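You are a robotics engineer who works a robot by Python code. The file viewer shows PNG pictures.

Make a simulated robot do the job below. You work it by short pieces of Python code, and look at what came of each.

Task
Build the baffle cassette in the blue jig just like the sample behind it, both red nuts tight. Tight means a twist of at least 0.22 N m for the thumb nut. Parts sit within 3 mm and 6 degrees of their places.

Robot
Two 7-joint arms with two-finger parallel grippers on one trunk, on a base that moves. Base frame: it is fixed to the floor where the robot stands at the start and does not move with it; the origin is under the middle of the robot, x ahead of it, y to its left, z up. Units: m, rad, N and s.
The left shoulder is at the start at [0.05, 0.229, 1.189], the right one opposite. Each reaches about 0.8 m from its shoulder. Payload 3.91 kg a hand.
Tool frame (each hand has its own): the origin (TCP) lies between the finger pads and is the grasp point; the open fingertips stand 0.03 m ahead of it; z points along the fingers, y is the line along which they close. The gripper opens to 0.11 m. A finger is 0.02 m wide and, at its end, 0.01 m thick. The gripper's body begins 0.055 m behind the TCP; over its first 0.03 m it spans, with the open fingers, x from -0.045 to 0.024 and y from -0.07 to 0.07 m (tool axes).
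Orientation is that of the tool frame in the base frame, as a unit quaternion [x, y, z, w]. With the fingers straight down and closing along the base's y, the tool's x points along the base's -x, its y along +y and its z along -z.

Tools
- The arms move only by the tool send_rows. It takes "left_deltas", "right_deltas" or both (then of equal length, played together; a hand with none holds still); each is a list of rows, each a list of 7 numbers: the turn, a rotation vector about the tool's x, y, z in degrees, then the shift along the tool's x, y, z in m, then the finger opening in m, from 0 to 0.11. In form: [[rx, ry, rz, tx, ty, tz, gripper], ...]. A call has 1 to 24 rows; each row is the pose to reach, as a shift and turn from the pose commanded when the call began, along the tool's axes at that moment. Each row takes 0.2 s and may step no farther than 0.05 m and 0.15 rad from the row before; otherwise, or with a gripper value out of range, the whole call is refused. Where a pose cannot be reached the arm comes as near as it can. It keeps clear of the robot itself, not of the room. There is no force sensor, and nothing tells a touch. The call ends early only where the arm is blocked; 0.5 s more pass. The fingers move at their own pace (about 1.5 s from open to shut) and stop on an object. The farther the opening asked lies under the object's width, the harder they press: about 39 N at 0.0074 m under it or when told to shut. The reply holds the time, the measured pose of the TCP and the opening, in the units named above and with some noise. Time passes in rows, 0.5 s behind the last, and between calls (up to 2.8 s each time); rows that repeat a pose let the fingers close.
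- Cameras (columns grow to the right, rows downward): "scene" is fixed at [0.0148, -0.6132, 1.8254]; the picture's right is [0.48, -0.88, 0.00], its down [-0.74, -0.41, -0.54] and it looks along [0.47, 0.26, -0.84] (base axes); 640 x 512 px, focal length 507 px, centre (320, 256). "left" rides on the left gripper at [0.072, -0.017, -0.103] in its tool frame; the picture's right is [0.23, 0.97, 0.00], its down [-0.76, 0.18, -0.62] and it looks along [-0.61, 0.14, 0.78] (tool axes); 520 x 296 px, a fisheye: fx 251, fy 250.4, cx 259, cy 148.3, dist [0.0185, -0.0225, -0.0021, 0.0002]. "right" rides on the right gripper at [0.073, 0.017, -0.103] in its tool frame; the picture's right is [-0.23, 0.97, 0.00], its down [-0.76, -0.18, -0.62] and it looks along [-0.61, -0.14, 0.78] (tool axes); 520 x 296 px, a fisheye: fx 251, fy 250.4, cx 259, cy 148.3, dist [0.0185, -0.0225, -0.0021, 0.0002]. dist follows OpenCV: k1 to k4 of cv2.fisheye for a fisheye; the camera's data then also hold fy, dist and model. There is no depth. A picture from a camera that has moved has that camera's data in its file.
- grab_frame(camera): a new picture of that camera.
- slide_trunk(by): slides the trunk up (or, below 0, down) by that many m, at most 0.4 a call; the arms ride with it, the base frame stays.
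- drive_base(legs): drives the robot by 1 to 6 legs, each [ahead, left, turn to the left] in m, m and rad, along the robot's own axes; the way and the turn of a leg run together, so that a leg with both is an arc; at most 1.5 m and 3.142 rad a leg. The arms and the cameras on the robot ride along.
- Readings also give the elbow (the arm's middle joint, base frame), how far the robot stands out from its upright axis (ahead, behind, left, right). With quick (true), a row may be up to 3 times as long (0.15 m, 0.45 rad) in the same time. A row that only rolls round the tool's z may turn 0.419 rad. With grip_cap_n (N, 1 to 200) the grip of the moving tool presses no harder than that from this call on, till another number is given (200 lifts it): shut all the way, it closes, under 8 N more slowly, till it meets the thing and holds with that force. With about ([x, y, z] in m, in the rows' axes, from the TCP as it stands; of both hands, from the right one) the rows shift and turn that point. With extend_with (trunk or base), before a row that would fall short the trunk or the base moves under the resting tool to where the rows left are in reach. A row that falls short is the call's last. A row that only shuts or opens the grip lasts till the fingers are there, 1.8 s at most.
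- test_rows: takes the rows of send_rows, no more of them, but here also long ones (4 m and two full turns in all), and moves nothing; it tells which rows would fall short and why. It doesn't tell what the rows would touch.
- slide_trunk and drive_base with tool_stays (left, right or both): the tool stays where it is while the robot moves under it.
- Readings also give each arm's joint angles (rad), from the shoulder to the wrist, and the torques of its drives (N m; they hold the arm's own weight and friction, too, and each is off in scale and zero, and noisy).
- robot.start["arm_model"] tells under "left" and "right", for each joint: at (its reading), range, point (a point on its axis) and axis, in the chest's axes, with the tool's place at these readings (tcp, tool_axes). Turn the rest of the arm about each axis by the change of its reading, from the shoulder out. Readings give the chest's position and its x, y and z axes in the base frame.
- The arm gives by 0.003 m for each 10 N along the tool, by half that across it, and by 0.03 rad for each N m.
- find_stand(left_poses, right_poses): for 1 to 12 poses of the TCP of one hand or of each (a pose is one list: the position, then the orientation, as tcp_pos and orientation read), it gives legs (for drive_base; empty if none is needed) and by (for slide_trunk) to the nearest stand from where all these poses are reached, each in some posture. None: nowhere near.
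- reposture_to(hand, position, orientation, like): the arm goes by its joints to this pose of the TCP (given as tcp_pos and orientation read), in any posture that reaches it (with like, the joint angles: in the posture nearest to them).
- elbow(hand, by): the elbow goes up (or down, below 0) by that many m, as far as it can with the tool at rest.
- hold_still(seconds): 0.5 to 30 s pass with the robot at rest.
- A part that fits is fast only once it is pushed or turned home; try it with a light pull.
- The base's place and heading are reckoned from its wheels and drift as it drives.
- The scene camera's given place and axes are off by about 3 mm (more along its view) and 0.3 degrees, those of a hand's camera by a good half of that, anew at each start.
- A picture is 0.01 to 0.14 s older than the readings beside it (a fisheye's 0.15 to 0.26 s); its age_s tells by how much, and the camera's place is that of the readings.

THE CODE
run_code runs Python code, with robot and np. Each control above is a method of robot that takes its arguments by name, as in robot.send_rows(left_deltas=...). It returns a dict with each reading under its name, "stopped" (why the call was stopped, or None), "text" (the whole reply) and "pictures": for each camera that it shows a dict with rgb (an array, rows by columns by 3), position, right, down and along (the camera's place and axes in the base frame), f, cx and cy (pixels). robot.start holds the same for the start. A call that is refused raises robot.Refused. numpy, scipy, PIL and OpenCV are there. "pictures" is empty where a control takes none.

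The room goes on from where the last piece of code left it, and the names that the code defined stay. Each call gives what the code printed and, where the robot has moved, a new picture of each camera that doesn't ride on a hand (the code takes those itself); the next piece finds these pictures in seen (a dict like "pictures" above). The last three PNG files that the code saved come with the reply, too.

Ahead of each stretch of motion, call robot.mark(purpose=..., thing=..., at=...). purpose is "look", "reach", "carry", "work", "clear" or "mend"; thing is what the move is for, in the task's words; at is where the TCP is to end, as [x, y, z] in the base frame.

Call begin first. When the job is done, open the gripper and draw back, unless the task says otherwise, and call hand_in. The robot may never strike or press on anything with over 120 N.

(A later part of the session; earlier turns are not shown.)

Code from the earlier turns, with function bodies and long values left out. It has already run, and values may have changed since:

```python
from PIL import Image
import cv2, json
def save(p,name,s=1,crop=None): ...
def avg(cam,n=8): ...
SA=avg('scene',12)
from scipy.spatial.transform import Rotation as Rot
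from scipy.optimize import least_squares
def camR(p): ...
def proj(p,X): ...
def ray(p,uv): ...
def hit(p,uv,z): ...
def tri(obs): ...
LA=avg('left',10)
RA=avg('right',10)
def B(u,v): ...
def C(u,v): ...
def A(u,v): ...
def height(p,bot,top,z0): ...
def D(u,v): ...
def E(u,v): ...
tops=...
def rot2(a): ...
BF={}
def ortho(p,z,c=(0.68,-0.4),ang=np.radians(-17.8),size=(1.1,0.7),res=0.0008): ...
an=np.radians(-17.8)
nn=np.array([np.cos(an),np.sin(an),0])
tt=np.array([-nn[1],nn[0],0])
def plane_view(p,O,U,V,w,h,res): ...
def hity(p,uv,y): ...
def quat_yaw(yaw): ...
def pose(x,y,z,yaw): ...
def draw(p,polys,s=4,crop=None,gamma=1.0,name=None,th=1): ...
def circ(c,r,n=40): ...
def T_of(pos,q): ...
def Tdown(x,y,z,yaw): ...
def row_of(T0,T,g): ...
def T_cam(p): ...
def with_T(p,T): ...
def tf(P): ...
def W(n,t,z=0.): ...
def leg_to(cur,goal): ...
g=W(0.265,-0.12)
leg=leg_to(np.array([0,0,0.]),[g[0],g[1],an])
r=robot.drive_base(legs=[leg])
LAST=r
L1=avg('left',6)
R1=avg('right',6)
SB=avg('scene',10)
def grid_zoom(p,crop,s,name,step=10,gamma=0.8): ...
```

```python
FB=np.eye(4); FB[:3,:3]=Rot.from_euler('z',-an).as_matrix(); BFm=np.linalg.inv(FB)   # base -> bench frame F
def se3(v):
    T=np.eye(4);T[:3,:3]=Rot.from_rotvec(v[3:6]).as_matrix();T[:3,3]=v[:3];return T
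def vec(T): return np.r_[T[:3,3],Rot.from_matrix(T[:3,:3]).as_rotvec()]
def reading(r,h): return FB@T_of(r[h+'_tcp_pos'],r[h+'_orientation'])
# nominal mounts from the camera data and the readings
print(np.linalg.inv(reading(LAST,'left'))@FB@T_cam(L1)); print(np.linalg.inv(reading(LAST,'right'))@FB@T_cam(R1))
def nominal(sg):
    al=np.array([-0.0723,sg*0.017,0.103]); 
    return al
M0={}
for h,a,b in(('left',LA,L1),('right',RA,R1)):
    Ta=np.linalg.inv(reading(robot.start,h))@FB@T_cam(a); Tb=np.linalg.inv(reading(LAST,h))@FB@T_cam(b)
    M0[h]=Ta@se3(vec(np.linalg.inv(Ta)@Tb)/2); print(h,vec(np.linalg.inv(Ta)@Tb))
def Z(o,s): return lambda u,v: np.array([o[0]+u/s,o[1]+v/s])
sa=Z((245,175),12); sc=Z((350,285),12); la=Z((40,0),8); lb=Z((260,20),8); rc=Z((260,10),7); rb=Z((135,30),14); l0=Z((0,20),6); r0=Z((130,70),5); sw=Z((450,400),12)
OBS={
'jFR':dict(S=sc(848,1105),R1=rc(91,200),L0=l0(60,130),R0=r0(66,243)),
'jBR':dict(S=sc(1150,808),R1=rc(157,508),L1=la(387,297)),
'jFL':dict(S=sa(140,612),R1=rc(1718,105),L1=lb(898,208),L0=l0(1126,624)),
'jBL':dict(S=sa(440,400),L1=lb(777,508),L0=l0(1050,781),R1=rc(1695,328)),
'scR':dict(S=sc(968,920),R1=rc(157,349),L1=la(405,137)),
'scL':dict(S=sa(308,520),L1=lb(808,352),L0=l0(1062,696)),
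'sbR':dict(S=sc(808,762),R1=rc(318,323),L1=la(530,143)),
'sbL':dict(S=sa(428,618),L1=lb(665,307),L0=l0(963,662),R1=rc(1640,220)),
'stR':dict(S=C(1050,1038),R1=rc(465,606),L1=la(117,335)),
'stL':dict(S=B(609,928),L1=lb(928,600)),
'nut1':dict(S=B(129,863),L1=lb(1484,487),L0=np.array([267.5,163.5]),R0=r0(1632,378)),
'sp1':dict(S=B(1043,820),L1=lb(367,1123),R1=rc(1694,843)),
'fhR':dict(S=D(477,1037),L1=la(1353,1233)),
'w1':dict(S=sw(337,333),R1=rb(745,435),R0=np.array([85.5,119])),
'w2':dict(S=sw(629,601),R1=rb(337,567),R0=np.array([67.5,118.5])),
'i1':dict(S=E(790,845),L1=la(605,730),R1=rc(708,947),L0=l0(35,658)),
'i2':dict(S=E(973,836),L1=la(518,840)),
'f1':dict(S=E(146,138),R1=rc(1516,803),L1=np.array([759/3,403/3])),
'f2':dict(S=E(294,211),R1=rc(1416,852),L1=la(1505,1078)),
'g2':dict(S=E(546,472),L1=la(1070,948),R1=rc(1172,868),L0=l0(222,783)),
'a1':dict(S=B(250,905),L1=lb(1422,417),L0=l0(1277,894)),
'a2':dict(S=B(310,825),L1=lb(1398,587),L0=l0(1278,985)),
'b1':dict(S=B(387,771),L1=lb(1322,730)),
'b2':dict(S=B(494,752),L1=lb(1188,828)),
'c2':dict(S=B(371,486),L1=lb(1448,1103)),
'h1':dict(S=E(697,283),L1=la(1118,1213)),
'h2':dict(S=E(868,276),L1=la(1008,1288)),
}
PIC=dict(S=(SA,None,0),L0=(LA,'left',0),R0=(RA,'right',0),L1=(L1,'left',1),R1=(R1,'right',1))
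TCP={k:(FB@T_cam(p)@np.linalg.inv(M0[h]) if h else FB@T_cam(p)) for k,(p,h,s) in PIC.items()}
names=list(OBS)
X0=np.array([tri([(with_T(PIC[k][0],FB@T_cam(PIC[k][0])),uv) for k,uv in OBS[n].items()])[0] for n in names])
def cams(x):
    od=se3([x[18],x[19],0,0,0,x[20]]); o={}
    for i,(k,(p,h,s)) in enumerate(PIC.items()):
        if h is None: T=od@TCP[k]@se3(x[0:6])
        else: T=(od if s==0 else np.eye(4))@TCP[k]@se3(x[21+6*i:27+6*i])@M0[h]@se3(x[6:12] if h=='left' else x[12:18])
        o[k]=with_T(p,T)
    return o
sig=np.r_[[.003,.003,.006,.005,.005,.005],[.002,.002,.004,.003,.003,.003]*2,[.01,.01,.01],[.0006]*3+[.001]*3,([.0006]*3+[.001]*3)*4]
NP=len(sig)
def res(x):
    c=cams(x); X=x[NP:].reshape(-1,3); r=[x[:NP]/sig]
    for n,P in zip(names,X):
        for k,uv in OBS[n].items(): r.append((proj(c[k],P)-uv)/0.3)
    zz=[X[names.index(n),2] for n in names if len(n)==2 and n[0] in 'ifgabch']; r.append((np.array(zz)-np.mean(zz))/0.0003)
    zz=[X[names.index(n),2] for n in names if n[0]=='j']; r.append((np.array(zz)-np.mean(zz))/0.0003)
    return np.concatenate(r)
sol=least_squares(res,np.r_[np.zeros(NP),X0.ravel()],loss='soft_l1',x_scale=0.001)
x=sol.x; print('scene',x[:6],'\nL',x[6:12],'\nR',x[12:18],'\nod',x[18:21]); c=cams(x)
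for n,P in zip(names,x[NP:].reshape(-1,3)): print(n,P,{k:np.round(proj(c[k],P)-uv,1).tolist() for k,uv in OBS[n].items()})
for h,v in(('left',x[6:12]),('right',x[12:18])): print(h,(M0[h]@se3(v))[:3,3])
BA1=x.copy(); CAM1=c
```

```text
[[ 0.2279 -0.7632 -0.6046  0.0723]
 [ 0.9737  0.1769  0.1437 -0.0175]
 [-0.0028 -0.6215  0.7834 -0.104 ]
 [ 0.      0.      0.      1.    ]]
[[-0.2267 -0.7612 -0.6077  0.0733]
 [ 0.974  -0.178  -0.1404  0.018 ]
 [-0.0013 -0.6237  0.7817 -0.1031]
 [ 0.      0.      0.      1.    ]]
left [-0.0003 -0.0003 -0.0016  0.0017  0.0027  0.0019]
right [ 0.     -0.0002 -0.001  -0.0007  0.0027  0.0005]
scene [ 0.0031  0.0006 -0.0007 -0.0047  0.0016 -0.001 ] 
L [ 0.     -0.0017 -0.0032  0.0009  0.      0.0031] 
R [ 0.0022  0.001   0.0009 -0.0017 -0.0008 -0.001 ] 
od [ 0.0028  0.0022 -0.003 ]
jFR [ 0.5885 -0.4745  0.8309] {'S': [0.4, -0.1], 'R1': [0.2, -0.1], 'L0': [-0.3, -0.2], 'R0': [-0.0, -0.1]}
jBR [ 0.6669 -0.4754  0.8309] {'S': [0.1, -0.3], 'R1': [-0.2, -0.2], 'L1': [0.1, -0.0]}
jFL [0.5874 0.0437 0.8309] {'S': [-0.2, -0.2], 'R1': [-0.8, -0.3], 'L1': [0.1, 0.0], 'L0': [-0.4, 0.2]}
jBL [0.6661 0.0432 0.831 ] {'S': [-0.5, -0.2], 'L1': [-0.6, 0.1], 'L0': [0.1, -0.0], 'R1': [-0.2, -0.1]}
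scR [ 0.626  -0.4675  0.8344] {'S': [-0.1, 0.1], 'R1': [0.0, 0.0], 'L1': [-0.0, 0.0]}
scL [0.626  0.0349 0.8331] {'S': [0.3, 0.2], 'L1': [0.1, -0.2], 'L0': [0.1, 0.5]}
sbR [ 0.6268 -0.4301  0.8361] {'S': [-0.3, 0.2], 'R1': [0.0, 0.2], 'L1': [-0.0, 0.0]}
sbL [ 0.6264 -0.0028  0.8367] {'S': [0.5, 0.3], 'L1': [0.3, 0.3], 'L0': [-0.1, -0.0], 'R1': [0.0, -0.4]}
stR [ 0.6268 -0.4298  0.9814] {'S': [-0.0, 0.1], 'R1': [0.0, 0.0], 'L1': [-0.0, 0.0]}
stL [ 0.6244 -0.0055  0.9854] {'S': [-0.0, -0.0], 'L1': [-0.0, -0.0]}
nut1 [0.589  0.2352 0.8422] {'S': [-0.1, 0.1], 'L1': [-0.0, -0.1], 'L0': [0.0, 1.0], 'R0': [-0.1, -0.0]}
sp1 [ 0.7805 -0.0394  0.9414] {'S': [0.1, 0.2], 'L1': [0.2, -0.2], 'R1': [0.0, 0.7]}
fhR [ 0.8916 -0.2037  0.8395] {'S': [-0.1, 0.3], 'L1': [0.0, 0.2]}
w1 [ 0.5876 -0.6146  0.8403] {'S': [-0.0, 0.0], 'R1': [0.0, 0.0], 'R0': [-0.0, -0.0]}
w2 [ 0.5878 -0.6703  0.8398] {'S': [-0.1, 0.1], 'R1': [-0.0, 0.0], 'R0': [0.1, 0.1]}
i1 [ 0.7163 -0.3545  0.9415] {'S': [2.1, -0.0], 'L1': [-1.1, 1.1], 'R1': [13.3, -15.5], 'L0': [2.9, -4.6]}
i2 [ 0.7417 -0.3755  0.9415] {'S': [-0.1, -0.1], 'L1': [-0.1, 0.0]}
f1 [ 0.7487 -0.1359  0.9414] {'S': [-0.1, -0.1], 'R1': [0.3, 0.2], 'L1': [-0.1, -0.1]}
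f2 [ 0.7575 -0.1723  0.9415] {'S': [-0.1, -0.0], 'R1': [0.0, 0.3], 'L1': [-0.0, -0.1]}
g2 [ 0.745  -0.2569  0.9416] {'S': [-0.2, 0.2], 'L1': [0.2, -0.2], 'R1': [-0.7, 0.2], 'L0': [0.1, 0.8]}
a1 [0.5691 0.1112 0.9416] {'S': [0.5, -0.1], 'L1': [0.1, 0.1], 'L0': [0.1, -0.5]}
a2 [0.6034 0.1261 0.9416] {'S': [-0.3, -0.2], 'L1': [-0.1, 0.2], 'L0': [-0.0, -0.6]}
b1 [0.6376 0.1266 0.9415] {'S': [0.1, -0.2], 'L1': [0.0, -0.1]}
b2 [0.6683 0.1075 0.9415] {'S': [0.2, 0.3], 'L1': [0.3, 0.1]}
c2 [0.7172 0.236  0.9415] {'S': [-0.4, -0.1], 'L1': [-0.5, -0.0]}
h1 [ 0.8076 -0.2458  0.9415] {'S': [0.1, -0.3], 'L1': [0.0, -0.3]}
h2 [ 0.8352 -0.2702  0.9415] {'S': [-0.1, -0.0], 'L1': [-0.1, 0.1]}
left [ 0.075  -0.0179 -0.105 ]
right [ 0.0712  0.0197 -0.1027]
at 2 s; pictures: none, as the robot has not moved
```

```python
print('rel pose of the two cams before/after', vec(np.linalg.inv(np.linalg.inv(T_cam(LA))@T_cam(RA))@np.linalg.inv(T_cam(L1))@T_cam(R1)))
src=r'''
import numpy as np, cv2
from scipy.spatial import ConvexHull
from scipy.ndimage import map_coordinates, gaussian_filter1d
def Tz(x,y,z,a):
    T=np.eye(4);c,s=np.cos(a),np.sin(a);T[:2,:2]=[[c,-s],[s,c]];T[:3,3]=[x,y,z];return T
def ap(T,P): return np.asarray(P)@T[:3,:3].T+T[:3,3]
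def boxv(x0,x1,y0,y1,z0,z1): return np.array([[x0,y0,z0],[x1,y0,z0],[x1,y1,z0],[x0,y1,z0],[x0,y0,z1],[x1,y0,z1],[x1,y1,z1],[x0,y1,z1]])
BE=np.array([[0,1],[1,2],[2,3],[3,0],[4,5],[5,6],[6,7],[7,4],[0,4],[1,5],[2,6],[3,7]])
def ring(x,y,z,r,n=24):
    a=np.arange(n)*2*np.pi/n; return np.stack([x+r*np.cos(a),y+r*np.sin(a),z+0*a],1)
def loop(V): return np.stack([V,np.roll(V,-1,0)],1)
def cyl_edges(x,y,z0,z1,r,cl,rings=(1,1)):
    d=np.array([cl[0]-x,cl[1]-y]);L=np.hypot(*d);a=np.arctan2(d[1],d[0]);b=np.arccos(min(r/max(L,1e-9),1))
    E=[np.array([[[x+r*np.cos(a+s*b),y+r*np.sin(a+s*b),z] for z in(z0,z1)] for s in(1,-1)])]
    if rings[0]:E.append(loop(ring(x,y,z0,r*1.004)))
    if rings[1]:E.append(loop(ring(x,y,z1,r*1.004)))
    return np.concatenate(E)
def cylv(x,y,z0,z1,r): return np.r_[ring(x,y,z0,r),ring(x,y,z1,r)]
def slot_xy(P,s):
    i=int(s[1:])
    return (-1,(4-i)*P['pitch']) if s[0]=='F' else (1,(3.5-i)*P['pitch'])
SLOTS=['F%d'%i for i in range(1,8)]+['B%d'%i for i in range(1,7)]
def shape(kind,P,cl,prims=False):
    # local shapes; returns edges (E,2,3) or list of convex vertex sets
    if kind=='baffle':   # +x is the open side, origin at the bottom, mid depth
        w,d,t,h=P['bW']/2,P['bD']/2,P['bT'],P['bH']
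        if prims: return [boxv(-d,-d+t,-w,w,0,h),boxv(-d,d,w-t,w,0,h),boxv(-d,d,-w,-w+t,0,h)]
        o=np.array([[d,w],[-d,w],[-d,-w],[d,-w],[d,-w+t],[-d+t,-w+t],[-d+t,w-t],[d,w-t]])
        lo=np.c_[o,np.zeros(8)];hi=np.c_[o,np.full(8,h)]
        return np.concatenate([loop(lo),loop(hi),np.stack([lo,hi],1)])
    if kind=='plate':
        V=boxv(-P['pW']/2,P['pW']/2,-P['pL']/2,P['pL']/2,0,P['pH']); return [V] if prims else V[BE]
    if kind=='chan':
        w,l=P['cW']/2,P['cL']/2;z0=P['pH'];z1=P['cZ'];z2=P['lipZ'];t=P['lipT']
        Vs=[boxv(-w,w,-l,l,z0,z1),boxv(-w,-w+t,-l,l,z0,z2),boxv(w-t,w,-l,l,z0,z2)]
        if prims: return Vs
        return np.array([[[s*(w-t),-l,z1],[s*(w-t),l,z1]] for s in(1,-1)]+[[[s*w,-l,z0],[s*w,l,z0]] for s in(1,-1)]+[[[s*w,-l,z2],[s*w,l,z2]] for s in(1,-1)])
    if kind=='stops':
        w,l=P['cW']/2+.0005,P['cL']/2+.0005;z=P['pH']
        Vs=[boxv(*sorted([s*w,s*(w+.011)]),u*.195-.012,u*.195+.012,z,z+.01) for s in(1,-1) for u in(1,-1)]+[boxv(-.018,.018,*sorted([u*l,u*(l+.01)]),z,z+.01) for u in(1,-1)]
        return Vs if prims else np.zeros((0,2,3))
    if kind=='blocks':
        out=[]
        for s in SLOTS:
            sg,y=slot_xy(P,s);x=sg*P['kX'];w,l,c=P['kW']/2,P['kL']/2,P['kC']
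            V=np.r_[boxv(x-w,x+w,y-l,y+l,P['cZ'],P['kZ1']),boxv(x-w+c,x+w-c,y-l+c,y+l-c,0,P['kZ'])[4:]]
            out.append(V if prims else np.r_[V[BE],loop(V[8:]),np.stack([V[4:8],V[8:]],1)])
        return out if prims else np.concatenate(out)
    if kind=='studs':
        if prims: return [cylv(0,s*P['sY'],P['cZ'],P['sZ'],P['sR']) for s in(1,-1)]
        return np.concatenate([cyl_edges(0,s*P['sY'],P['cZ'],P['sZ'],P['sR'],cl) for s in(1,-1)])
    if kind=='spacer':
        if prims: return [cylv(0,0,0,P['spH'],P['spR'])]
        return cyl_edges(0,0,0,P['spH'],P['spR'],cl)
    if kind=='nut':
        if prims: return [cylv(0,0,P['nH0'],P['nH'],P['nR']),cylv(0,0,0,P['nH0'],P['nR0'])]
        return np.r_[cyl_edges(0,0,P['nH0'],P['nH'],P['nR'],cl),cyl_edges(0,0,0,P['nH0'],P['nR0'],cl,(1,0))]
    if kind=='washer':
        if prims: return [cylv(0,0,0,P['wH'],P['wR'])]
        return cyl_edges(0,0,0,P['wH'],P['wR'],cl)
    if kind=='frame':
        w,l,h,a,b,t=P['fW']/2,P['fL']/2,P['fH'],P['fw']/2,P['fl']/2,P['fT']
        if prims: return [boxv(-w,-a,-l,l,h-t,h),boxv(a,w,-l,l,h-t,h),boxv(-a,a,b,l,h-t,h),boxv(-a,a,-l,-b,h-t,h),boxv(-w,-w+.002,-l,l,0,h-t),boxv(w-.002,w,-l,l,0,h-t)]
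        return np.r_[boxv(-w,w,-l,l,0,h)[BE[[1,3,4,5,6,7]]],boxv(-a,a,-b,b,h-t,h)[BE[:8]]]
def planes(V):
    eq=ConvexHull(V).equations; _,i=np.unique(np.round(eq,6),axis=0,return_index=True); return eq[i]
def cast(o,d,prims):
    # prims: list of (objid, planes, centre, radius, smooth)
    n=len(d);best=np.full(n,np.inf);oid=np.full(n,-1);fid=np.zeros(n,int)
    for (k,eq,c,r,sm) in prims:
        v=c-o;m=np.nonzero(v@v-(d@v)**2<r*r)[0]
        if not len(m):continue
        den=d[m]@eq[:,:3].T;num=-(eq[:,:3]@o+eq[:,3])
        with np.errstate(divide='ignore',invalid='ignore'): t=num/den
        tn=np.where(den<0,t,-np.inf);tf=np.where(den>0,t,np.inf)
        f=tn.argmax(1);t0=tn.max(1);t1=tf.min(1);ok=(t0<t1)&(t0>0)&(t0<best[m]);mm=m[ok]
        nrm=eq[f[ok],:3]
        code=np.round(nrm*3).astype(int)@[1,7,49]
        if sm: code=np.where(abs(nrm[:,2])>.7,999,998)
        best[mm]=t0[ok];oid[mm]=k;fid[mm]=code
    return best,oid,fid
'''
exec(src)
P=dict(zt=0.826,jx=0.6268,jy=-0.2160,ja=0.001,pW=0.08,pL=0.52,pH=0.005,cW=0.05,cL=0.46,cZ=0.009,lipZ=0.018,lipT=0.002,pitch=0.0555,kX=0.0125,kW=0.011,kL=0.033,kC=0.002,kZ1=0.017,kZ=0.021,
 sY=0.2138,sZ=0.155,sR=0.003,bW=0.04,bD=0.024,bT=0.002,bH=0.1155,spR=0.01,spH=0.1155,nR=0.016,nH=0.017,nH0=0.007,nR0=0.009,wR=0.014,wH=0.003,fW=0.052,fL=0.46,fH=0.013,fw=0.028,fl=0.396,fT=0.006)
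cS=CAM1['S']
for k,v in tops.items():
    Q=hit(cS,np.array(v),0.9415)[:,:2]; P[k+'x'],P[k+'y']=Q.mean(0); P[k+'a']=BF[k][2]-an-0.003
for k,u,z in(('s1',B(1043,820),.9415),('s2',D(224,200),.9415),('n1',B(129,863),.8425),('n2',B(720,690),.8425),('w1',sw(337,333),.840),('w2',sw(629,601),.840)):
    P[k+'x'],P[k+'y'],_=hit(cS,u,z); P[k+'a']=0.
f1=hit(cS,B(790,468),.8395);f2=hit(cS,D(477,1037),.8395); P['frx'],P['fry']=(f1+f2)[:2]/2; P['fra']=np.arctan2(-(f1-f2)[0],(f1-f2)[1]); print(f1,f2,np.linalg.norm(f1-f2))
P['wZ']=0.011
print({k:round(float(v),4) for k,v in P.items()})
```

```text
rel pose of the two cams before/after [-0.0011 -0.0001 -0.0003 -0.     -0.0016 -0.    ]
[0.9038 0.2233 0.8395] [ 0.8923 -0.2034  0.8395] 0.42685434520928006
{'zt': 0.826, 'jx': 0.8385, 'jy': -0.3409, 'ja': 2.1132, 'pW': 0.08, 'pL': 0.52, 'pH': 0.005, 'cW': 0.05, 'cL': 0.46, 'cZ': 0.009, 'lipZ': 0.018, 'lipT': 0.002, 'pitch': 0.0555, 'kX': 0.0125, 'kW': 0.011, 'kL': 0.033, 'kC': 0.002, 'kZ1': 0.017, 'kZ': 0.021, 'sY': 0.2138, 'sZ': 0.155, 'sR': 0.003, 'bW': 0.04, 'bD': 0.024, 'bT': 0.002, 'bH': 0.1155, 'spR': 0.01, 'spH': 0.1155, 'nR': 0.016, 'nH': 0.017, 'nH0': 0.007, 'nR0': 0.009, 'wR': 0.014, 'wH': 0.003, 'fW': 0.052, 'fL': 0.46, 'fH': 0.013, 'fw': 0.028, 'fl': 0.396, 'fT': 0.006, 'ax': 0.5816, 'ay': 0.1281, 'aa': 1.9782, 'bx': 0.6578, 'by': 0.1262, 'ba': 1.0443, 'cx': 0.7134, 'cy': 0.2144, 'ca': -2.7512, 'dx': 0.7556, 'dy': 0.0856, 'da': 1.8147, 'ex': 0.9757, 'ey': 0.2478, 'ea': 2.6553, 'fx': 0.7637, 'fy': -0.1517, 'fa': 0.2379, 'gx': 0.7333, 'gy': -0.2746, 'ga': 3.0678, 'hx': 0.814, 'hy': -0.2665, 'ha': -2.2816, 'ix': 0.7341, 'iy': -0.3558, 'ia': 0.828, 'kx': 0.8969, 'ky': -0.296, 'ka': 2.7894, 'lx': 0.984, 'ly': -0.1201, 'la': 3.106, 'mx': 0.9771, 'my': -0.2069, 'ma': -1.5121, 's1x': 0.7806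, 's1y': -0.039, 's1a': 0.0, 's2x': 0.9719, 's2y': -0.0317, 's2a': 0.0, 'n1x': 0.5892, 'n1y': 0.2351, 'n1a': 0.0, 'n2x': 0.8022, 'n2y': 0.1513, 'n2a': 0.0, 'w1x': 0.5878, 'w1y': -0.6146, 'w1a': 0.0, 'w2x': 0.5879, 'w2y': -0.6703, 'w2a': 0.0, 'frx': 0.898, 'fry': 0.01, 'fra': -0.0269, 'wZ': 0.011}
at 2 s; pictures: none, as the robot has not moved
```

```python
P.update(Jx=0.6268,Jy=-0.2160,Ja=0.001)
src2=r'''
# objects: name -> (kind, pose function)
def OBJT(name,P,v=None):
    w=WHERE.get(name) if v is None else v['where'].get(name)
    if name in('plate','chan','stops','blocks','studs'): return Tz(P['Jx'],P['Jy'],P['zt'],P['Ja'])
    if w is None:
        return Tz(P[name+'x'],P[name+'y'],P['zt']+(P['wZ'] if name in('w1','w2') else 0),P[name+'a'])
    if w[0]=='hand':   # w=(hand, which hand, key, nominal pose in tool)
        return toolT(v,P)@se3(np.array([P[w[2]+str(i)] for i in range(6)]))@w[3]
    if w[0]=='jig':    # w=(jig,key,nominal pose fn in jig frame)
        return Tz(P['Jx'],P['Jy'],P['zt'],P['Ja'])@w[2](P)@se3(np.array([P[w[1]+str(i)] for i in range(6)]))
KIND={**{k:'baffle' for k in 'abcdefghijklm'},'s1':'spacer','s2':'spacer','n1':'nut','n2':'nut','w1':'washer','w2':'washer','fr':'frame',**{k:k for k in('plate','chan','stops','blocks','studs')}}
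NAMES=list(KIND)
def pv(P,k,n=6): return np.array([P[k+str(i)] for i in range(n)])
def odT(P,s):
    return Tz(P['od%d_0'%s],P['od%d_1'%s],0,P['od%d_2'%s]) if s!=1 else np.eye(4)
def toolT(v,P): return odT(P,v['stand'])@v['T']@se3(pv(P,v['id']+'_'))
def camT(v,P):
    if v['hand'] is None: return odT(P,0)@v['T']@se3(pv(P,'scene'))
    return toolT(v,P)@M0[v['hand']]@se3(pv(P,v['hand']))
def camP(v,P): return with_T(v['p'],camT(v,P))
def view_objs(v):
    return [n for n in NAMES if n not in v.get('skip',()) and not(v['where'].get(n) and v['where'][n][0]=='hand' and v['where'][n][1]!=v['hand'])]
def view_prims(v,P):
    pr=[]
    for n in view_objs(v):
        T=OBJT(n,P,v)
        for V in shape(KIND[n],P,None,True):
            V=ap(T,V);c=V.mean(0);pr.append((NAMES.index(n),planes(V),c,np.linalg.norm(V-c,axis=1).max()+1e-4,KIND[n] in('spacer','nut','washer','studs')))
    Vs=[]
    if v['hand']:
        T=toolT(v,P);g=v['grip']/2;m=0.0008
        for s in(1,-1):
            Vs+=[ap(T,boxv(-.0105-m,.0105+m,*sorted([s*(g-m),s*(g+.011+m)]),-.06,.031+m)),ap(T,boxv(-.0105-m,.0105+m,*sorted([s*g,s*(g+.016+m)]),-.06,.004))]
        Vs.append(ap(T,boxv(-.05,.026,-.085,.085,-.13,-.052)))
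    Vs.append(boxv(.93,1.04,-.76,-.225,P['zt'],P['zt']+.03));Vs.append(boxv(.955,1.02,-.72,-.235,P['zt'],P['zt']+.19))
    for V in Vs+list(v.get('occl',[])):
        c=V.mean(0);pr.append((99,planes(V),c,np.linalg.norm(V-c,axis=1).max()+1e-4,True))
    return pr
def obj_edges(n,P,v,cpos):
    T=OBJT(n,P,v); return ap(T,shape(KIND[n],P,T[:3,:3].T@(cpos-T[:3,3])))
def samples(v,P,names=None,clear=1.3,step=1.5):
    c=camP(v,P);o=c['position'];pr=view_prims(v,P);H,Wd=c['rgb'].shape[:2];out={}
    for n in view_objs(v):
        if names is not None and n not in names: continue
        Ee=obj_edges(n,P,v,o)
        if not len(Ee):continue
        mid=Ee.mean(1)
        Lp=np.linalg.norm(proj(c,Ee[:,0])-proj(c,mid),axis=1)+np.linalg.norm(proj(c,Ee[:,1])-proj(c,mid),axis=1)
        cnt=np.clip(np.round(Lp/step).astype(int),1,200);ei=np.repeat(np.arange(len(Ee)),cnt);fr=np.concatenate([(np.arange(k)+.5)/k for k in cnt])
        X=Ee[ei,0]+fr[:,None]*(Ee[ei,1]-Ee[ei,0]);uv=proj(c,X)
        ok=(uv[:,0]>4)&(uv[:,0]<Wd-4)&(uv[:,1]>3)&(uv[:,1]<H-4)&((X-o)@c['along']>0.02)
        if v['hand']: ok&=np.hypot(uv[:,0]-259.5,uv[:,1]-148.8)<255
        if v.get('mask') is not None:
            ii=np.clip(uv.astype(int),0,[Wd-1,H-1]); ok&=v['mask'][ii[:,1],ii[:,0]]
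        ei,fr,X,uv=ei[ok],fr[ok],X[ok],uv[ok]
        if not len(ei):continue
        dist=np.linalg.norm(X-o,axis=1);t,_,_=cast(o,(X-o)/dist[:,None],pr);ok=t>dist-(0.004 if KIND[n] in('spacer','nut','washer','studs') else 0.0006)
        ei,fr,X,uv=ei[ok],fr[ok],X[ok],uv[ok]
        if not len(ei):continue
        tg=proj(c,X+1e-3*(Ee[ei,1]-Ee[ei,0]))-uv;tg/=np.linalg.norm(tg,axis=1,keepdims=True)+1e-12;nr=np.c_[-tg[:,1],tg[:,0]]
        ids=[];oi=[]
        for s in(-clear,-.3,.3,clear):
            _,a,b=cast(o,ray(c,uv+s*nr),pr);ids.append(a*10000+b);oi.append(a)
        oi=np.array(oi);k=NAMES.index(n)
        good=(oi[0]==oi[1])&(oi[2]==oi[3])&(oi[1]!=oi[2])&((oi[1]==k)|(oi[2]==k))&(oi!=99).all(0)
        if KIND[n]=='baffle':
            ob=np.where(oi[1]==k,oi[2],oi[1]); good&=~((ob>=0)&(ob<13))
        nr=nr*np.where(oi[1]==k,1,-1)[:,None]   # outward
        out[n]=dict(ei=ei,fr=fr,uv=uv,nr=nr,good=good,other=np.where(oi[1]==k,oi[2],oi[1]))
    return out
def chan_img(rgb,kind):
    r,g,b=[rgb[...,i].astype(float) for i in range(3)]
    if kind=='baffle': return (g+b)/2*0.0+((g+b)/2*0.88-r)
    if kind in('plate',): return b-(r+g)/2
    if kind=='nut': return r-(g+b)/2
    if kind=='blocks': return -r
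    if kind=='spacer': return -g
    if kind in('washer',): return r
    return None
def measure(v,P,names=None,rng=2.5,clear=1.3):
    S=samples(v,P,names,clear);out={};offs=np.arange(-rng-1,rng+1.01,.25)
    for n,s in S.items():
        m=s['good']
        if KIND[n]=='blocks': m=m&(s['other']==NAMES.index('chan'))
        if KIND[n]=='plate': m=m&(s['other']==-1)
        if not m.any():continue
        uv,nr=s['uv'][m],s['nr'][m];tg=np.c_[nr[:,1],-nr[:,0]]
        Q=uv[:,None,None]+offs[None,:,None,None]*nr[:,None,None]+np.array([-.7,0,.7])[None,None,:,None]*tg[:,None,None]-.5
        if 'sp' not in v:
            from scipy.ndimage import spline_filter
            v['sp']=[spline_filter(v['p']['rgb'][...,i].astype(float),3) for i in range(3)]
        pf=np.stack([map_coordinates(v['sp'][i],[Q[...,1],Q[...,0]],order=3,prefilter=False).mean(2) for i in range(3)],-1)
        gr=gaussian_filter1d(pf,1.6,axis=1,order=1)*4
        ch=chan_img(gr,KIND[n])
        if KIND[n]=='baffle':
            G=np.maximum(-gr[...,0]*0+(-ch),0)*0.0+np.linalg.norm(gr,axis=-1)*0.0+np.maximum(gr[...,0],0)*0.5+np.maximum(-ch,0)
        else: G=np.linalg.norm(gr,axis=-1)/1.7 if ch is None else np.maximum(-ch,0)
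        Gw=G*np.exp(-.5*(offs/(rng*.9))**2);pk=np.zeros_like(G,bool);pk[:,1:-1]=(G[:,1:-1]>=G[:,:-2])&(G[:,1:-1]>G[:,2:]);pk[:,abs(offs)>rng]=False
        j=np.where(pk,Gw,0).argmax(1);I=np.arange(len(j));j=np.clip(j,1,len(offs)-2)
        a,b,c_=G[I,j-1],G[I,j],G[I,j+1];d=offs[j]+.25*np.clip(.5*(a-c_)/np.minimum(a-2*b+c_,-1e-9),-1,1)
        ok=pk[I,j]&(b>5)
        if ok.any(): out[n]=dict(ei=s['ei'][m][ok],fr=s['fr'][m][ok],nr=nr[ok],uv=(uv+d[:,None]*nr)[ok],w=np.minimum(b[ok]/20,1))
    return out
def vres(v,P,M):
    c=camP(v,P);r=[]
    for n,m in M.items():
        Ee=obj_edges(n,P,v,c['position']);X=Ee[m['ei'],0]+m['fr'][:,None]*(Ee[m['ei'],1]-Ee[m['ei'],0])
        r.append(((proj(c,X)-m['uv'])*m['nr']).sum(1)+P.get('bias_'+(v['hand'] or 'S')+KIND[n],0))
    return np.concatenate(r) if r else np.zeros(0)
class Spy(dict):
    def __init__(s,d): dict.__init__(s,d); s.used=set()
    def __getitem__(s,k): s.used.add(k); return dict.__getitem__(s,k)
    def get(s,k,d=None): s.used.add(k); return dict.get(s,k,d)
def fit(views,P,prior,names=None,rngs=(3,2,1.5),sig=0.6,verbose=True,iters=3):
    # prior: name -> (mean, sigma); only those are free
    keys=list(prior);mu=np.array([prior[k][0] for k in keys]);sg=np.array([prior[k][1] for k in keys]);P=dict(P);ix={k:i for i,k in enumerate(keys)}
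    for k in keys: P.setdefault(k,prior[k][0])
    for rng in rngs:
        Ms=[measure(v,P,names,rng) for v in views];blk=[]
        for v,M in zip(views,Ms):
            for n,m in M.items():
                sp=Spy(P);r0=vres(v,sp,{n:m});ks=[k for k in sp.used if k in ix];J=np.zeros((len(r0),len(ks)))
                for a,k in enumerate(ks):
                    old=P[k];P[k]=old+1e-5;J[:,a]=(vres(v,P,{n:m})-r0)/1e-5;P[k]=old
                blk.append((v,n,m,[ix[k] for k in ks],J))
        for it in range(iters):
            x=np.array([P[k] for k in keys]);Hh=np.diag(1/sg**2);g=(x-mu)/sg**2
            for v,n,m,ii,J in blk:
                r=vres(v,P,{n:m});w=m['w']/(1+(r/(0.25*rng))**2)/sig**2*WGT.get(n,1)*v.get('wgt',1)
                Hh[np.ix_(ii,ii)]+=J.T@(w[:,None]*J);g[ii]+=J.T@(w*r)
            x=x-np.linalg.solve(Hh,g)
            for k,a in zip(keys,x):P[k]=float(a)
    sd=dict(zip(keys,np.sqrt(np.diag(np.linalg.inv(Hh)))))
    if verbose:
        for v,M in zip(views,Ms):
            r=vres(v,P,M); print(v['id'],len(r),'med|r| %.2f'%(np.median(abs(r)) if len(r) else 0),end='; ')
        print()
    return P,sd
def show(v,P,name,s=4,crop=None,names=None,gamma=0.8,meas=False,allv=True):
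    c=camP(v,P)
    if crop is None: crop=(0,0,c['rgb'].shape[1],c['rgb'].shape[0])
    im=draw(c,[],s,crop,gamma)
    for n,m in samples(v,P,names,step=5/s).items():
        for uv,g in zip((m['uv']-crop[:2])*s,m['good']):
            if g or allv: cv2.circle(im,(int(uv[0]),int(uv[1])),1 if s>7 else 0,(255,255,0) if g else (255,80,255),-1)
    if meas:
        for n,m in measure(v,P,names,1.5).items():
            for uv in (m['uv']-crop[:2])*s: cv2.circle(im,(int(uv[0]),int(uv[1])),2,(255,0,0),-1)
    if name: Image.fromarray(im).save(name)
    return im
def mkview(id,p,hand,stand,grip=0.11,T=None):
    if T is None: T=FB@T_cam(p)@np.linalg.inv(M0[hand]) if hand else FB@T_cam(p)
    v=dict(id=id,p=p,hand=hand,stand=stand,grip=grip,T=T,where=dict(WHERE))
    for i in range(6): P[id+'_%d'%i]=0.
    VIEWS[id]=v;return v
'''
exec(src2)
WHERE={};VIEWS={};WGT={'chan':0.3,'plate':0.5,'fr':0.5}
for i in range(6): P['scene%d'%i]=BA1[i];P['left%d'%i]=BA1[6+i];P['right%d'%i]=BA1[12+i]
for i in range(3): P['od0_%d'%i]=BA1[18+i]
for i,(k,(p,h,s)) in enumerate(PIC.items()):
    mkview(k,p,h,s)
    if h:
        for j in range(6): P[k+'_%d'%j]=BA1[21+6*i+j]
def polymask(shape,polys):
    m=np.ones(shape,np.uint8)
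    for q in polys: cv2.fillPoly(m,[np.array(q,np.int32)],0)
    return m>0
VIEWS['S']['mask']=polymask((512,640),[[(228,205),(280,195),(293,225),(293,255),(312,268),(320,330),(330,512),(200,512),(200,300)]])
mkview('S1',SB,None,0); VIEWS['S1']['mask']=~polymask((512,640),[[(250,222),(272,183),(285,187),(290,212),(340,250),(400,300),(405,335),(450,350),(422,385)]])
import time; t0=time.time()
show(VIEWS['L1'],P,'a.png',4,(40,0,460,200)); show(VIEWS['S'],P,'b.png',5,(190,60,480,390)); print(time.time()-t0)
```

```text
1.6455094814300537
at 2 s; pictures: a.png, b.png
```

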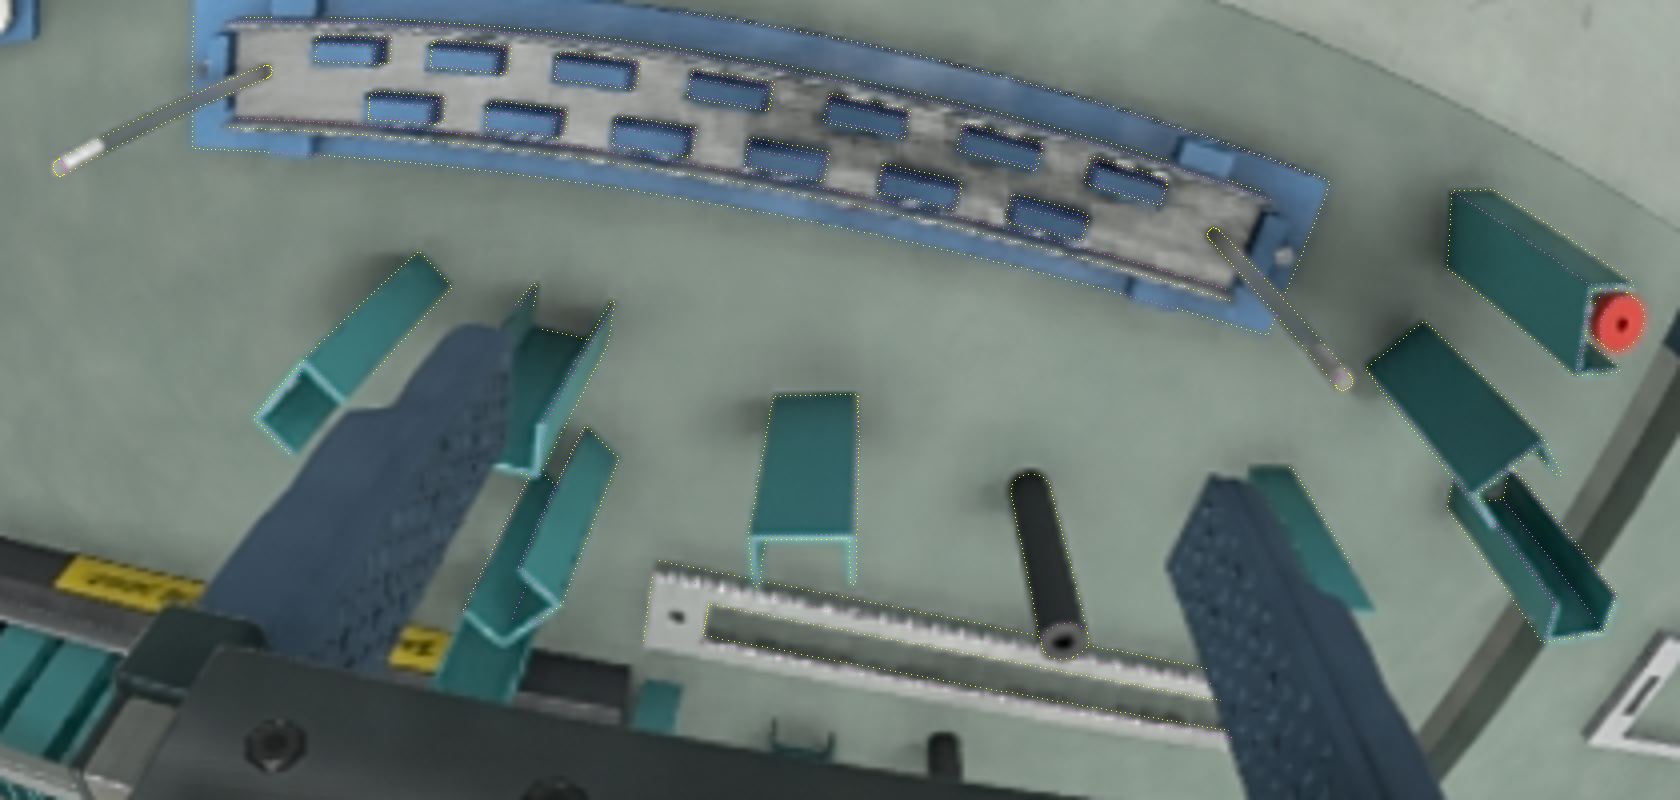

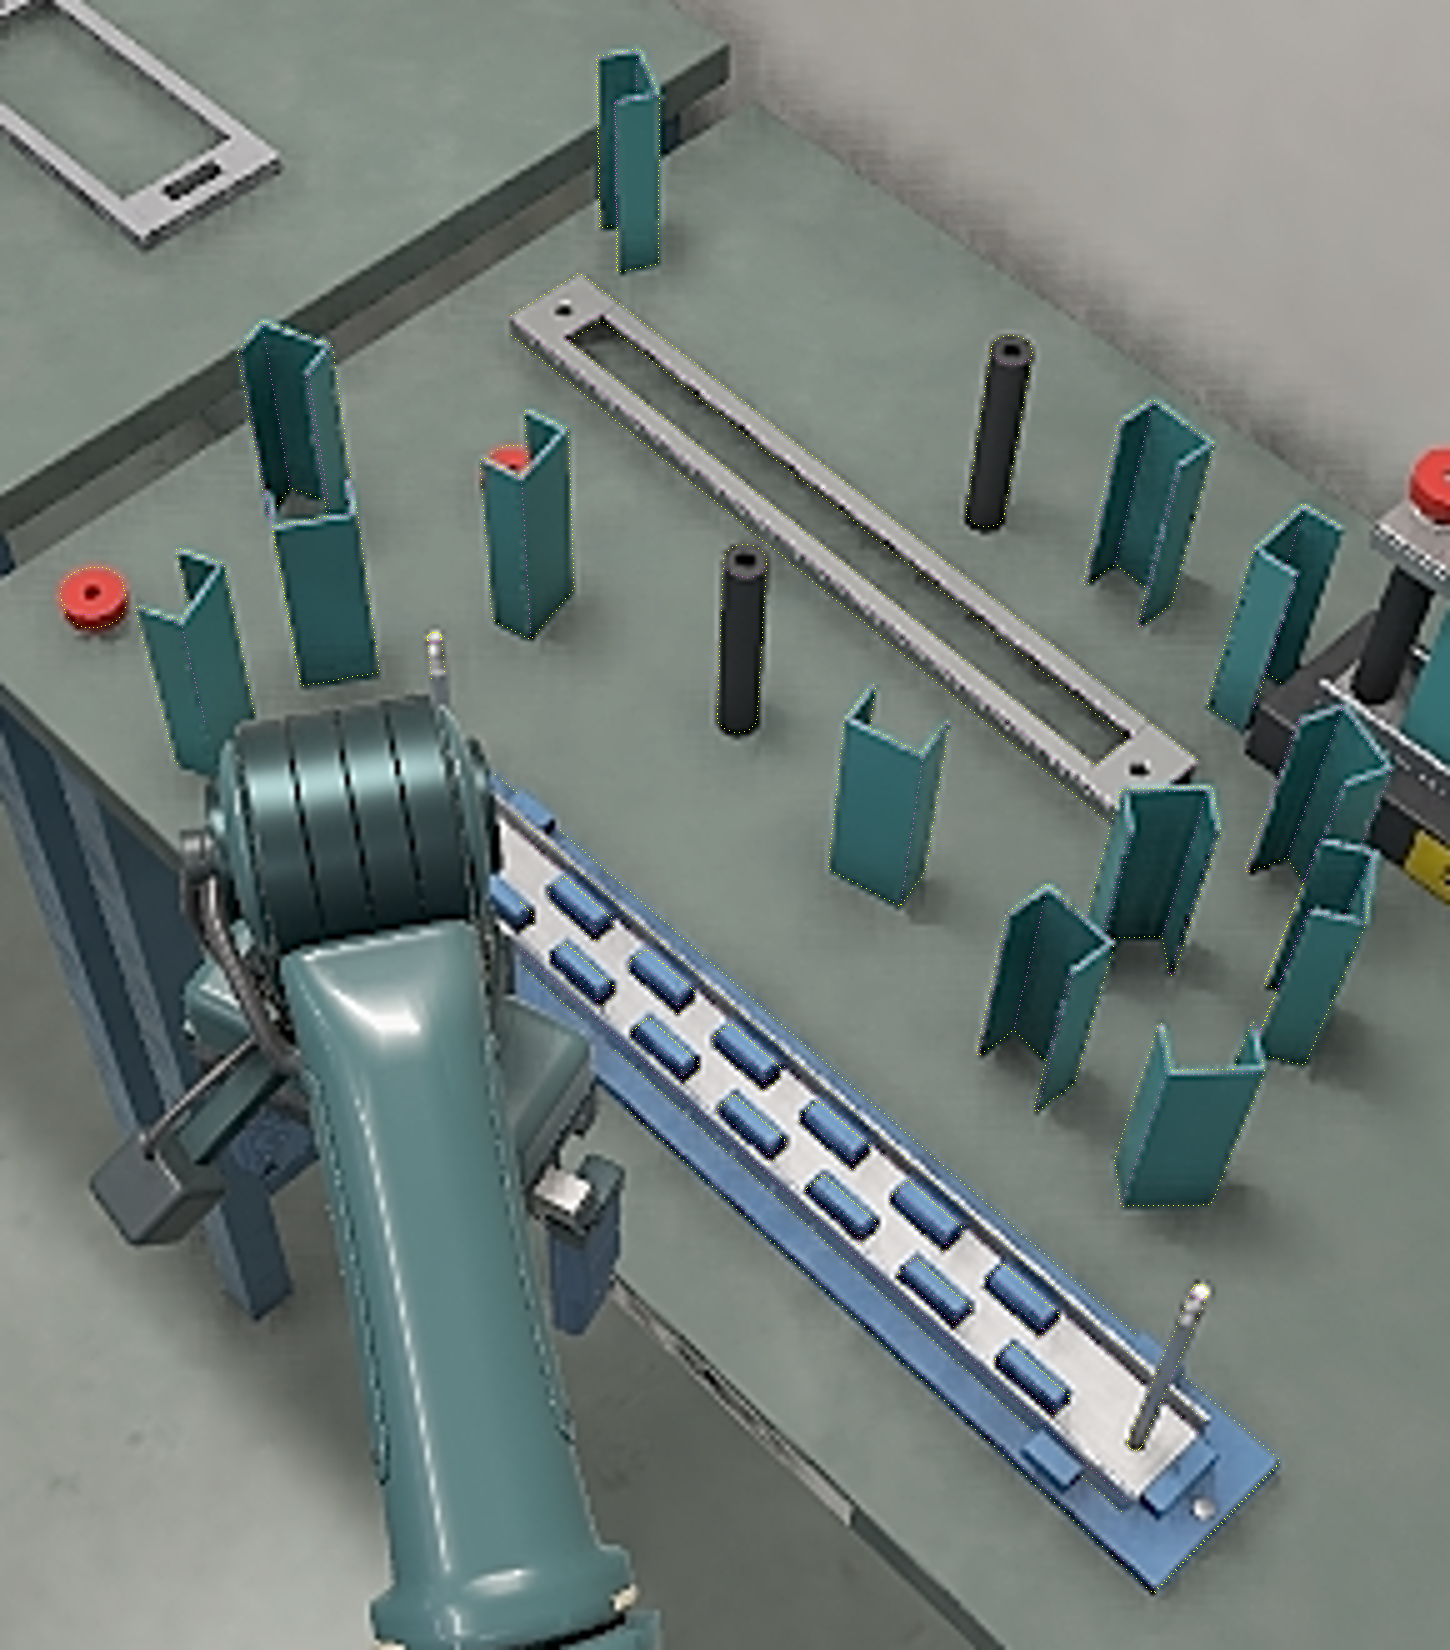

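```python
DIMS='pW pL pH cW cZ lipZ pitch kX kW kL kC kZ1 kZ sY sZ sR bW bD bH spR spH nR nH nH0 wR wZ fW fL fH fw fl'.split()
P0=dict(P)
def view_prior(v,s=1): return {v['id']+'_%d'%i:(0,(0.0007 if i<3 else 0.0015)*s) for i in range(6)}
def cam_prior():
    pr={}
    for i in range(6):
        pr['scene%d'%i]=(0,[.003,.003,.006,.005,.005,.005][i])
        for h in('left','right'): pr[h+str(i)]=(0,[.0025,.0025,.004,.004,.004,.004][i])
    return pr
def global_prior(views):
    pr=cam_prior()
    for k in DIMS: pr[k]=(P0[k],0.002)
    pr['zt']=(0.826,.005)
    for k in ('Jx','Jy','Ja'): pr[k]=(P0[k],.01)
    for s in set(v['stand'] for v in views)-{1}:
        for i in range(3): pr['od%d_%d'%(s,i)]=(0,.01)
    for n in list('abcdefghijklm')+['s1','s2','n1','n2','w1','w2','fr']:
        pr[n+'x']=(P0[n+'x'],.005);pr[n+'y']=(P0[n+'y'],.005)
        if KIND[n] in('baffle','frame'): pr[n+'a']=(P0[n+'a'],.1)
    for v in views:
        if v['hand']: pr.update(view_prior(v))
    for c in('S','left','right'):
        for k in('baffle','blocks','plate','spacer','studs','nut','washer'): pr['bias_'+c+k]=(0,.15)
    return pr
t0=time.time(); vs=list(VIEWS.values())
P,sd=fit(vs,P,global_prior(vs),rngs=(2,1.5,1.2)); print(time.time()-t0)
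def rep(keys): print('  '.join('%s %.4f(%.1f)'%(k,P[k],sd.get(k,0)*1e3) for k in keys))
rep(DIMS+['zt','Jx','Jy','Ja']); rep([k for k in sd if k[:4] in('left','righ','scen','bias','od0_')])
for n in 'abcdefghijklm': rep([n+'x',n+'y',n+'a'])
show(VIEWS['L1'],P,'a.png',8,(40,0,240,170),meas=False); show(VIEWS['R1'],P,'b.png',9,(260,10,440,120))
```

```text
S 2468 med|r| 0.10; L0 680 med|r| 0.20; R0 636 med|r| 0.27; L1 2295 med|r| 0.16; R1 1409 med|r| 0.15; S1 1010 med|r| 0.10; 
6.735727310180664
pW 0.0794(0.4)  pL 0.5195(1.1)  pH 0.0075(0.4)  cW 0.0514(0.3)  cZ 0.0121(0.4)  lipZ 0.0166(0.4)  pitch 0.0555(0.1)  kX 0.0117(0.1)  kW 0.0115(0.3)  kL 0.0329(0.4)  kC -0.0012(0.1)  kZ1 0.0219(0.4)  kZ 0.0174(0.3)  sY 0.2139(0.4)  sZ 0.1550(0.6)  sR 0.0037(0.2)  bW 0.0386(0.2)  bD 0.0227(0.2)  bH 0.1145(0.4)  spR 0.0104(0.2)  spH 0.1183(0.6)  nR 0.0163(0.4)  nH 0.0165(0.8)  nH0 0.0114(1.1)  wR 0.0130(0.2)  wZ 0.0121(0.8)  fW 0.0508(0.6)  fL 0.4593(1.2)  fH 0.0145(0.6)  fw 0.0280(0.5)  fl 0.3957(1.2)  zt 0.8258(2.1)  Jx 0.6270(1.0)  Jy -0.2162(0.9)  Ja 0.0014(1.9)
scene0 0.0015(1.8)  left0 0.0006(1.1)  right0 0.0016(1.2)  scene1 0.0013(1.8)  left1 -0.0018(1.4)  right1 0.0014(1.5)  scene2 -0.0009(2.6)  left2 -0.0040(1.9)  right2 0.0017(1.9)  scene3 -0.0024(1.3)  left3 -0.0016(1.5)  right3 -0.0014(1.8)  scene4 0.0026(1.3)  left4 -0.0003(1.7)  right4 0.0010(1.8)  scene5 -0.0002(1.8)  left5 0.0018(1.7)  right5 0.0004(1.8)  od0_0 0.0019(1.1)  od0_1 -0.0001(1.4)  od0_2 -0.0013(1.6)  bias_Sbaffle 0.0712(42.0)  bias_Sblocks -0.0046(72.0)  bias_Splate -0.0348(82.1)  bias_Sspacer 0.1053(89.8)  bias_Sstuds 0.0271(81.6)  bias_Snut 0.0109(116.3)  bias_Swasher -0.0232(114.6)  bias_leftbaffle 0.1122(47.0)  bias_leftblocks 0.0083(86.2)  bias_leftplate -0.0358(95.4)  bias_leftspacer 0.0159(112.8)  bias_leftstuds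 0.1373(95.7)  bias_leftnut -0.0163(118.8)  bias_leftwasher 0.0000(150.0)  bias_rightbaffle -0.0024(66.7)  bias_rightblocks 0.0648(85.3)  bias_rightplate -0.0825(97.6)  bias_rightspacer -0.0861(97.3)  bias_rightstuds -0.0778(109.7)  bias_rightnut 0.0000(150.0)  bias_rightwasher -0.0720(100.7)
ax 0.5817(1.2)  ay 0.1275(1.2)  aa 1.9791(8.2)
bx 0.6571(1.2)  by 0.1253(1.1)  ba 1.0431(13.3)
cx 0.7136(1.3)  cy 0.2151(1.3)  ca -2.8144(23.3)
dx 0.7552(1.1)  dy 0.0850(1.1)  da 1.8061(16.3)
ex 0.9767(1.5)  ey 0.2484(1.5)  ea 2.6886(14.4)
fx 0.7630(1.0)  fy -0.1522(0.9)  fa 0.2255(11.7)
gx 0.7343(1.0)  gy -0.2748(1.0)  ga 3.0741(14.3)
hx 0.8145(1.0)  hy -0.2660(1.0)  ha -2.2862(11.1)
ix 0.7342(1.0)  iy -0.3561(1.0)  ia 0.8394(8.6)
jx 0.8383(1.2)  jy -0.3422(1.0)  ja 2.1109(11.4)
kx 0.8984(1.5)  ky -0.2966(1.1)  ka 2.7753(69.2)
lx 0.9858(1.2)  ly -0.1199(1.2)  la 3.1028(27.0)
mx 0.9768(1.3)  my -0.2070(1.2)  ma -1.5402(30.5)
at 2 s; pictures: a.png, b.png
```

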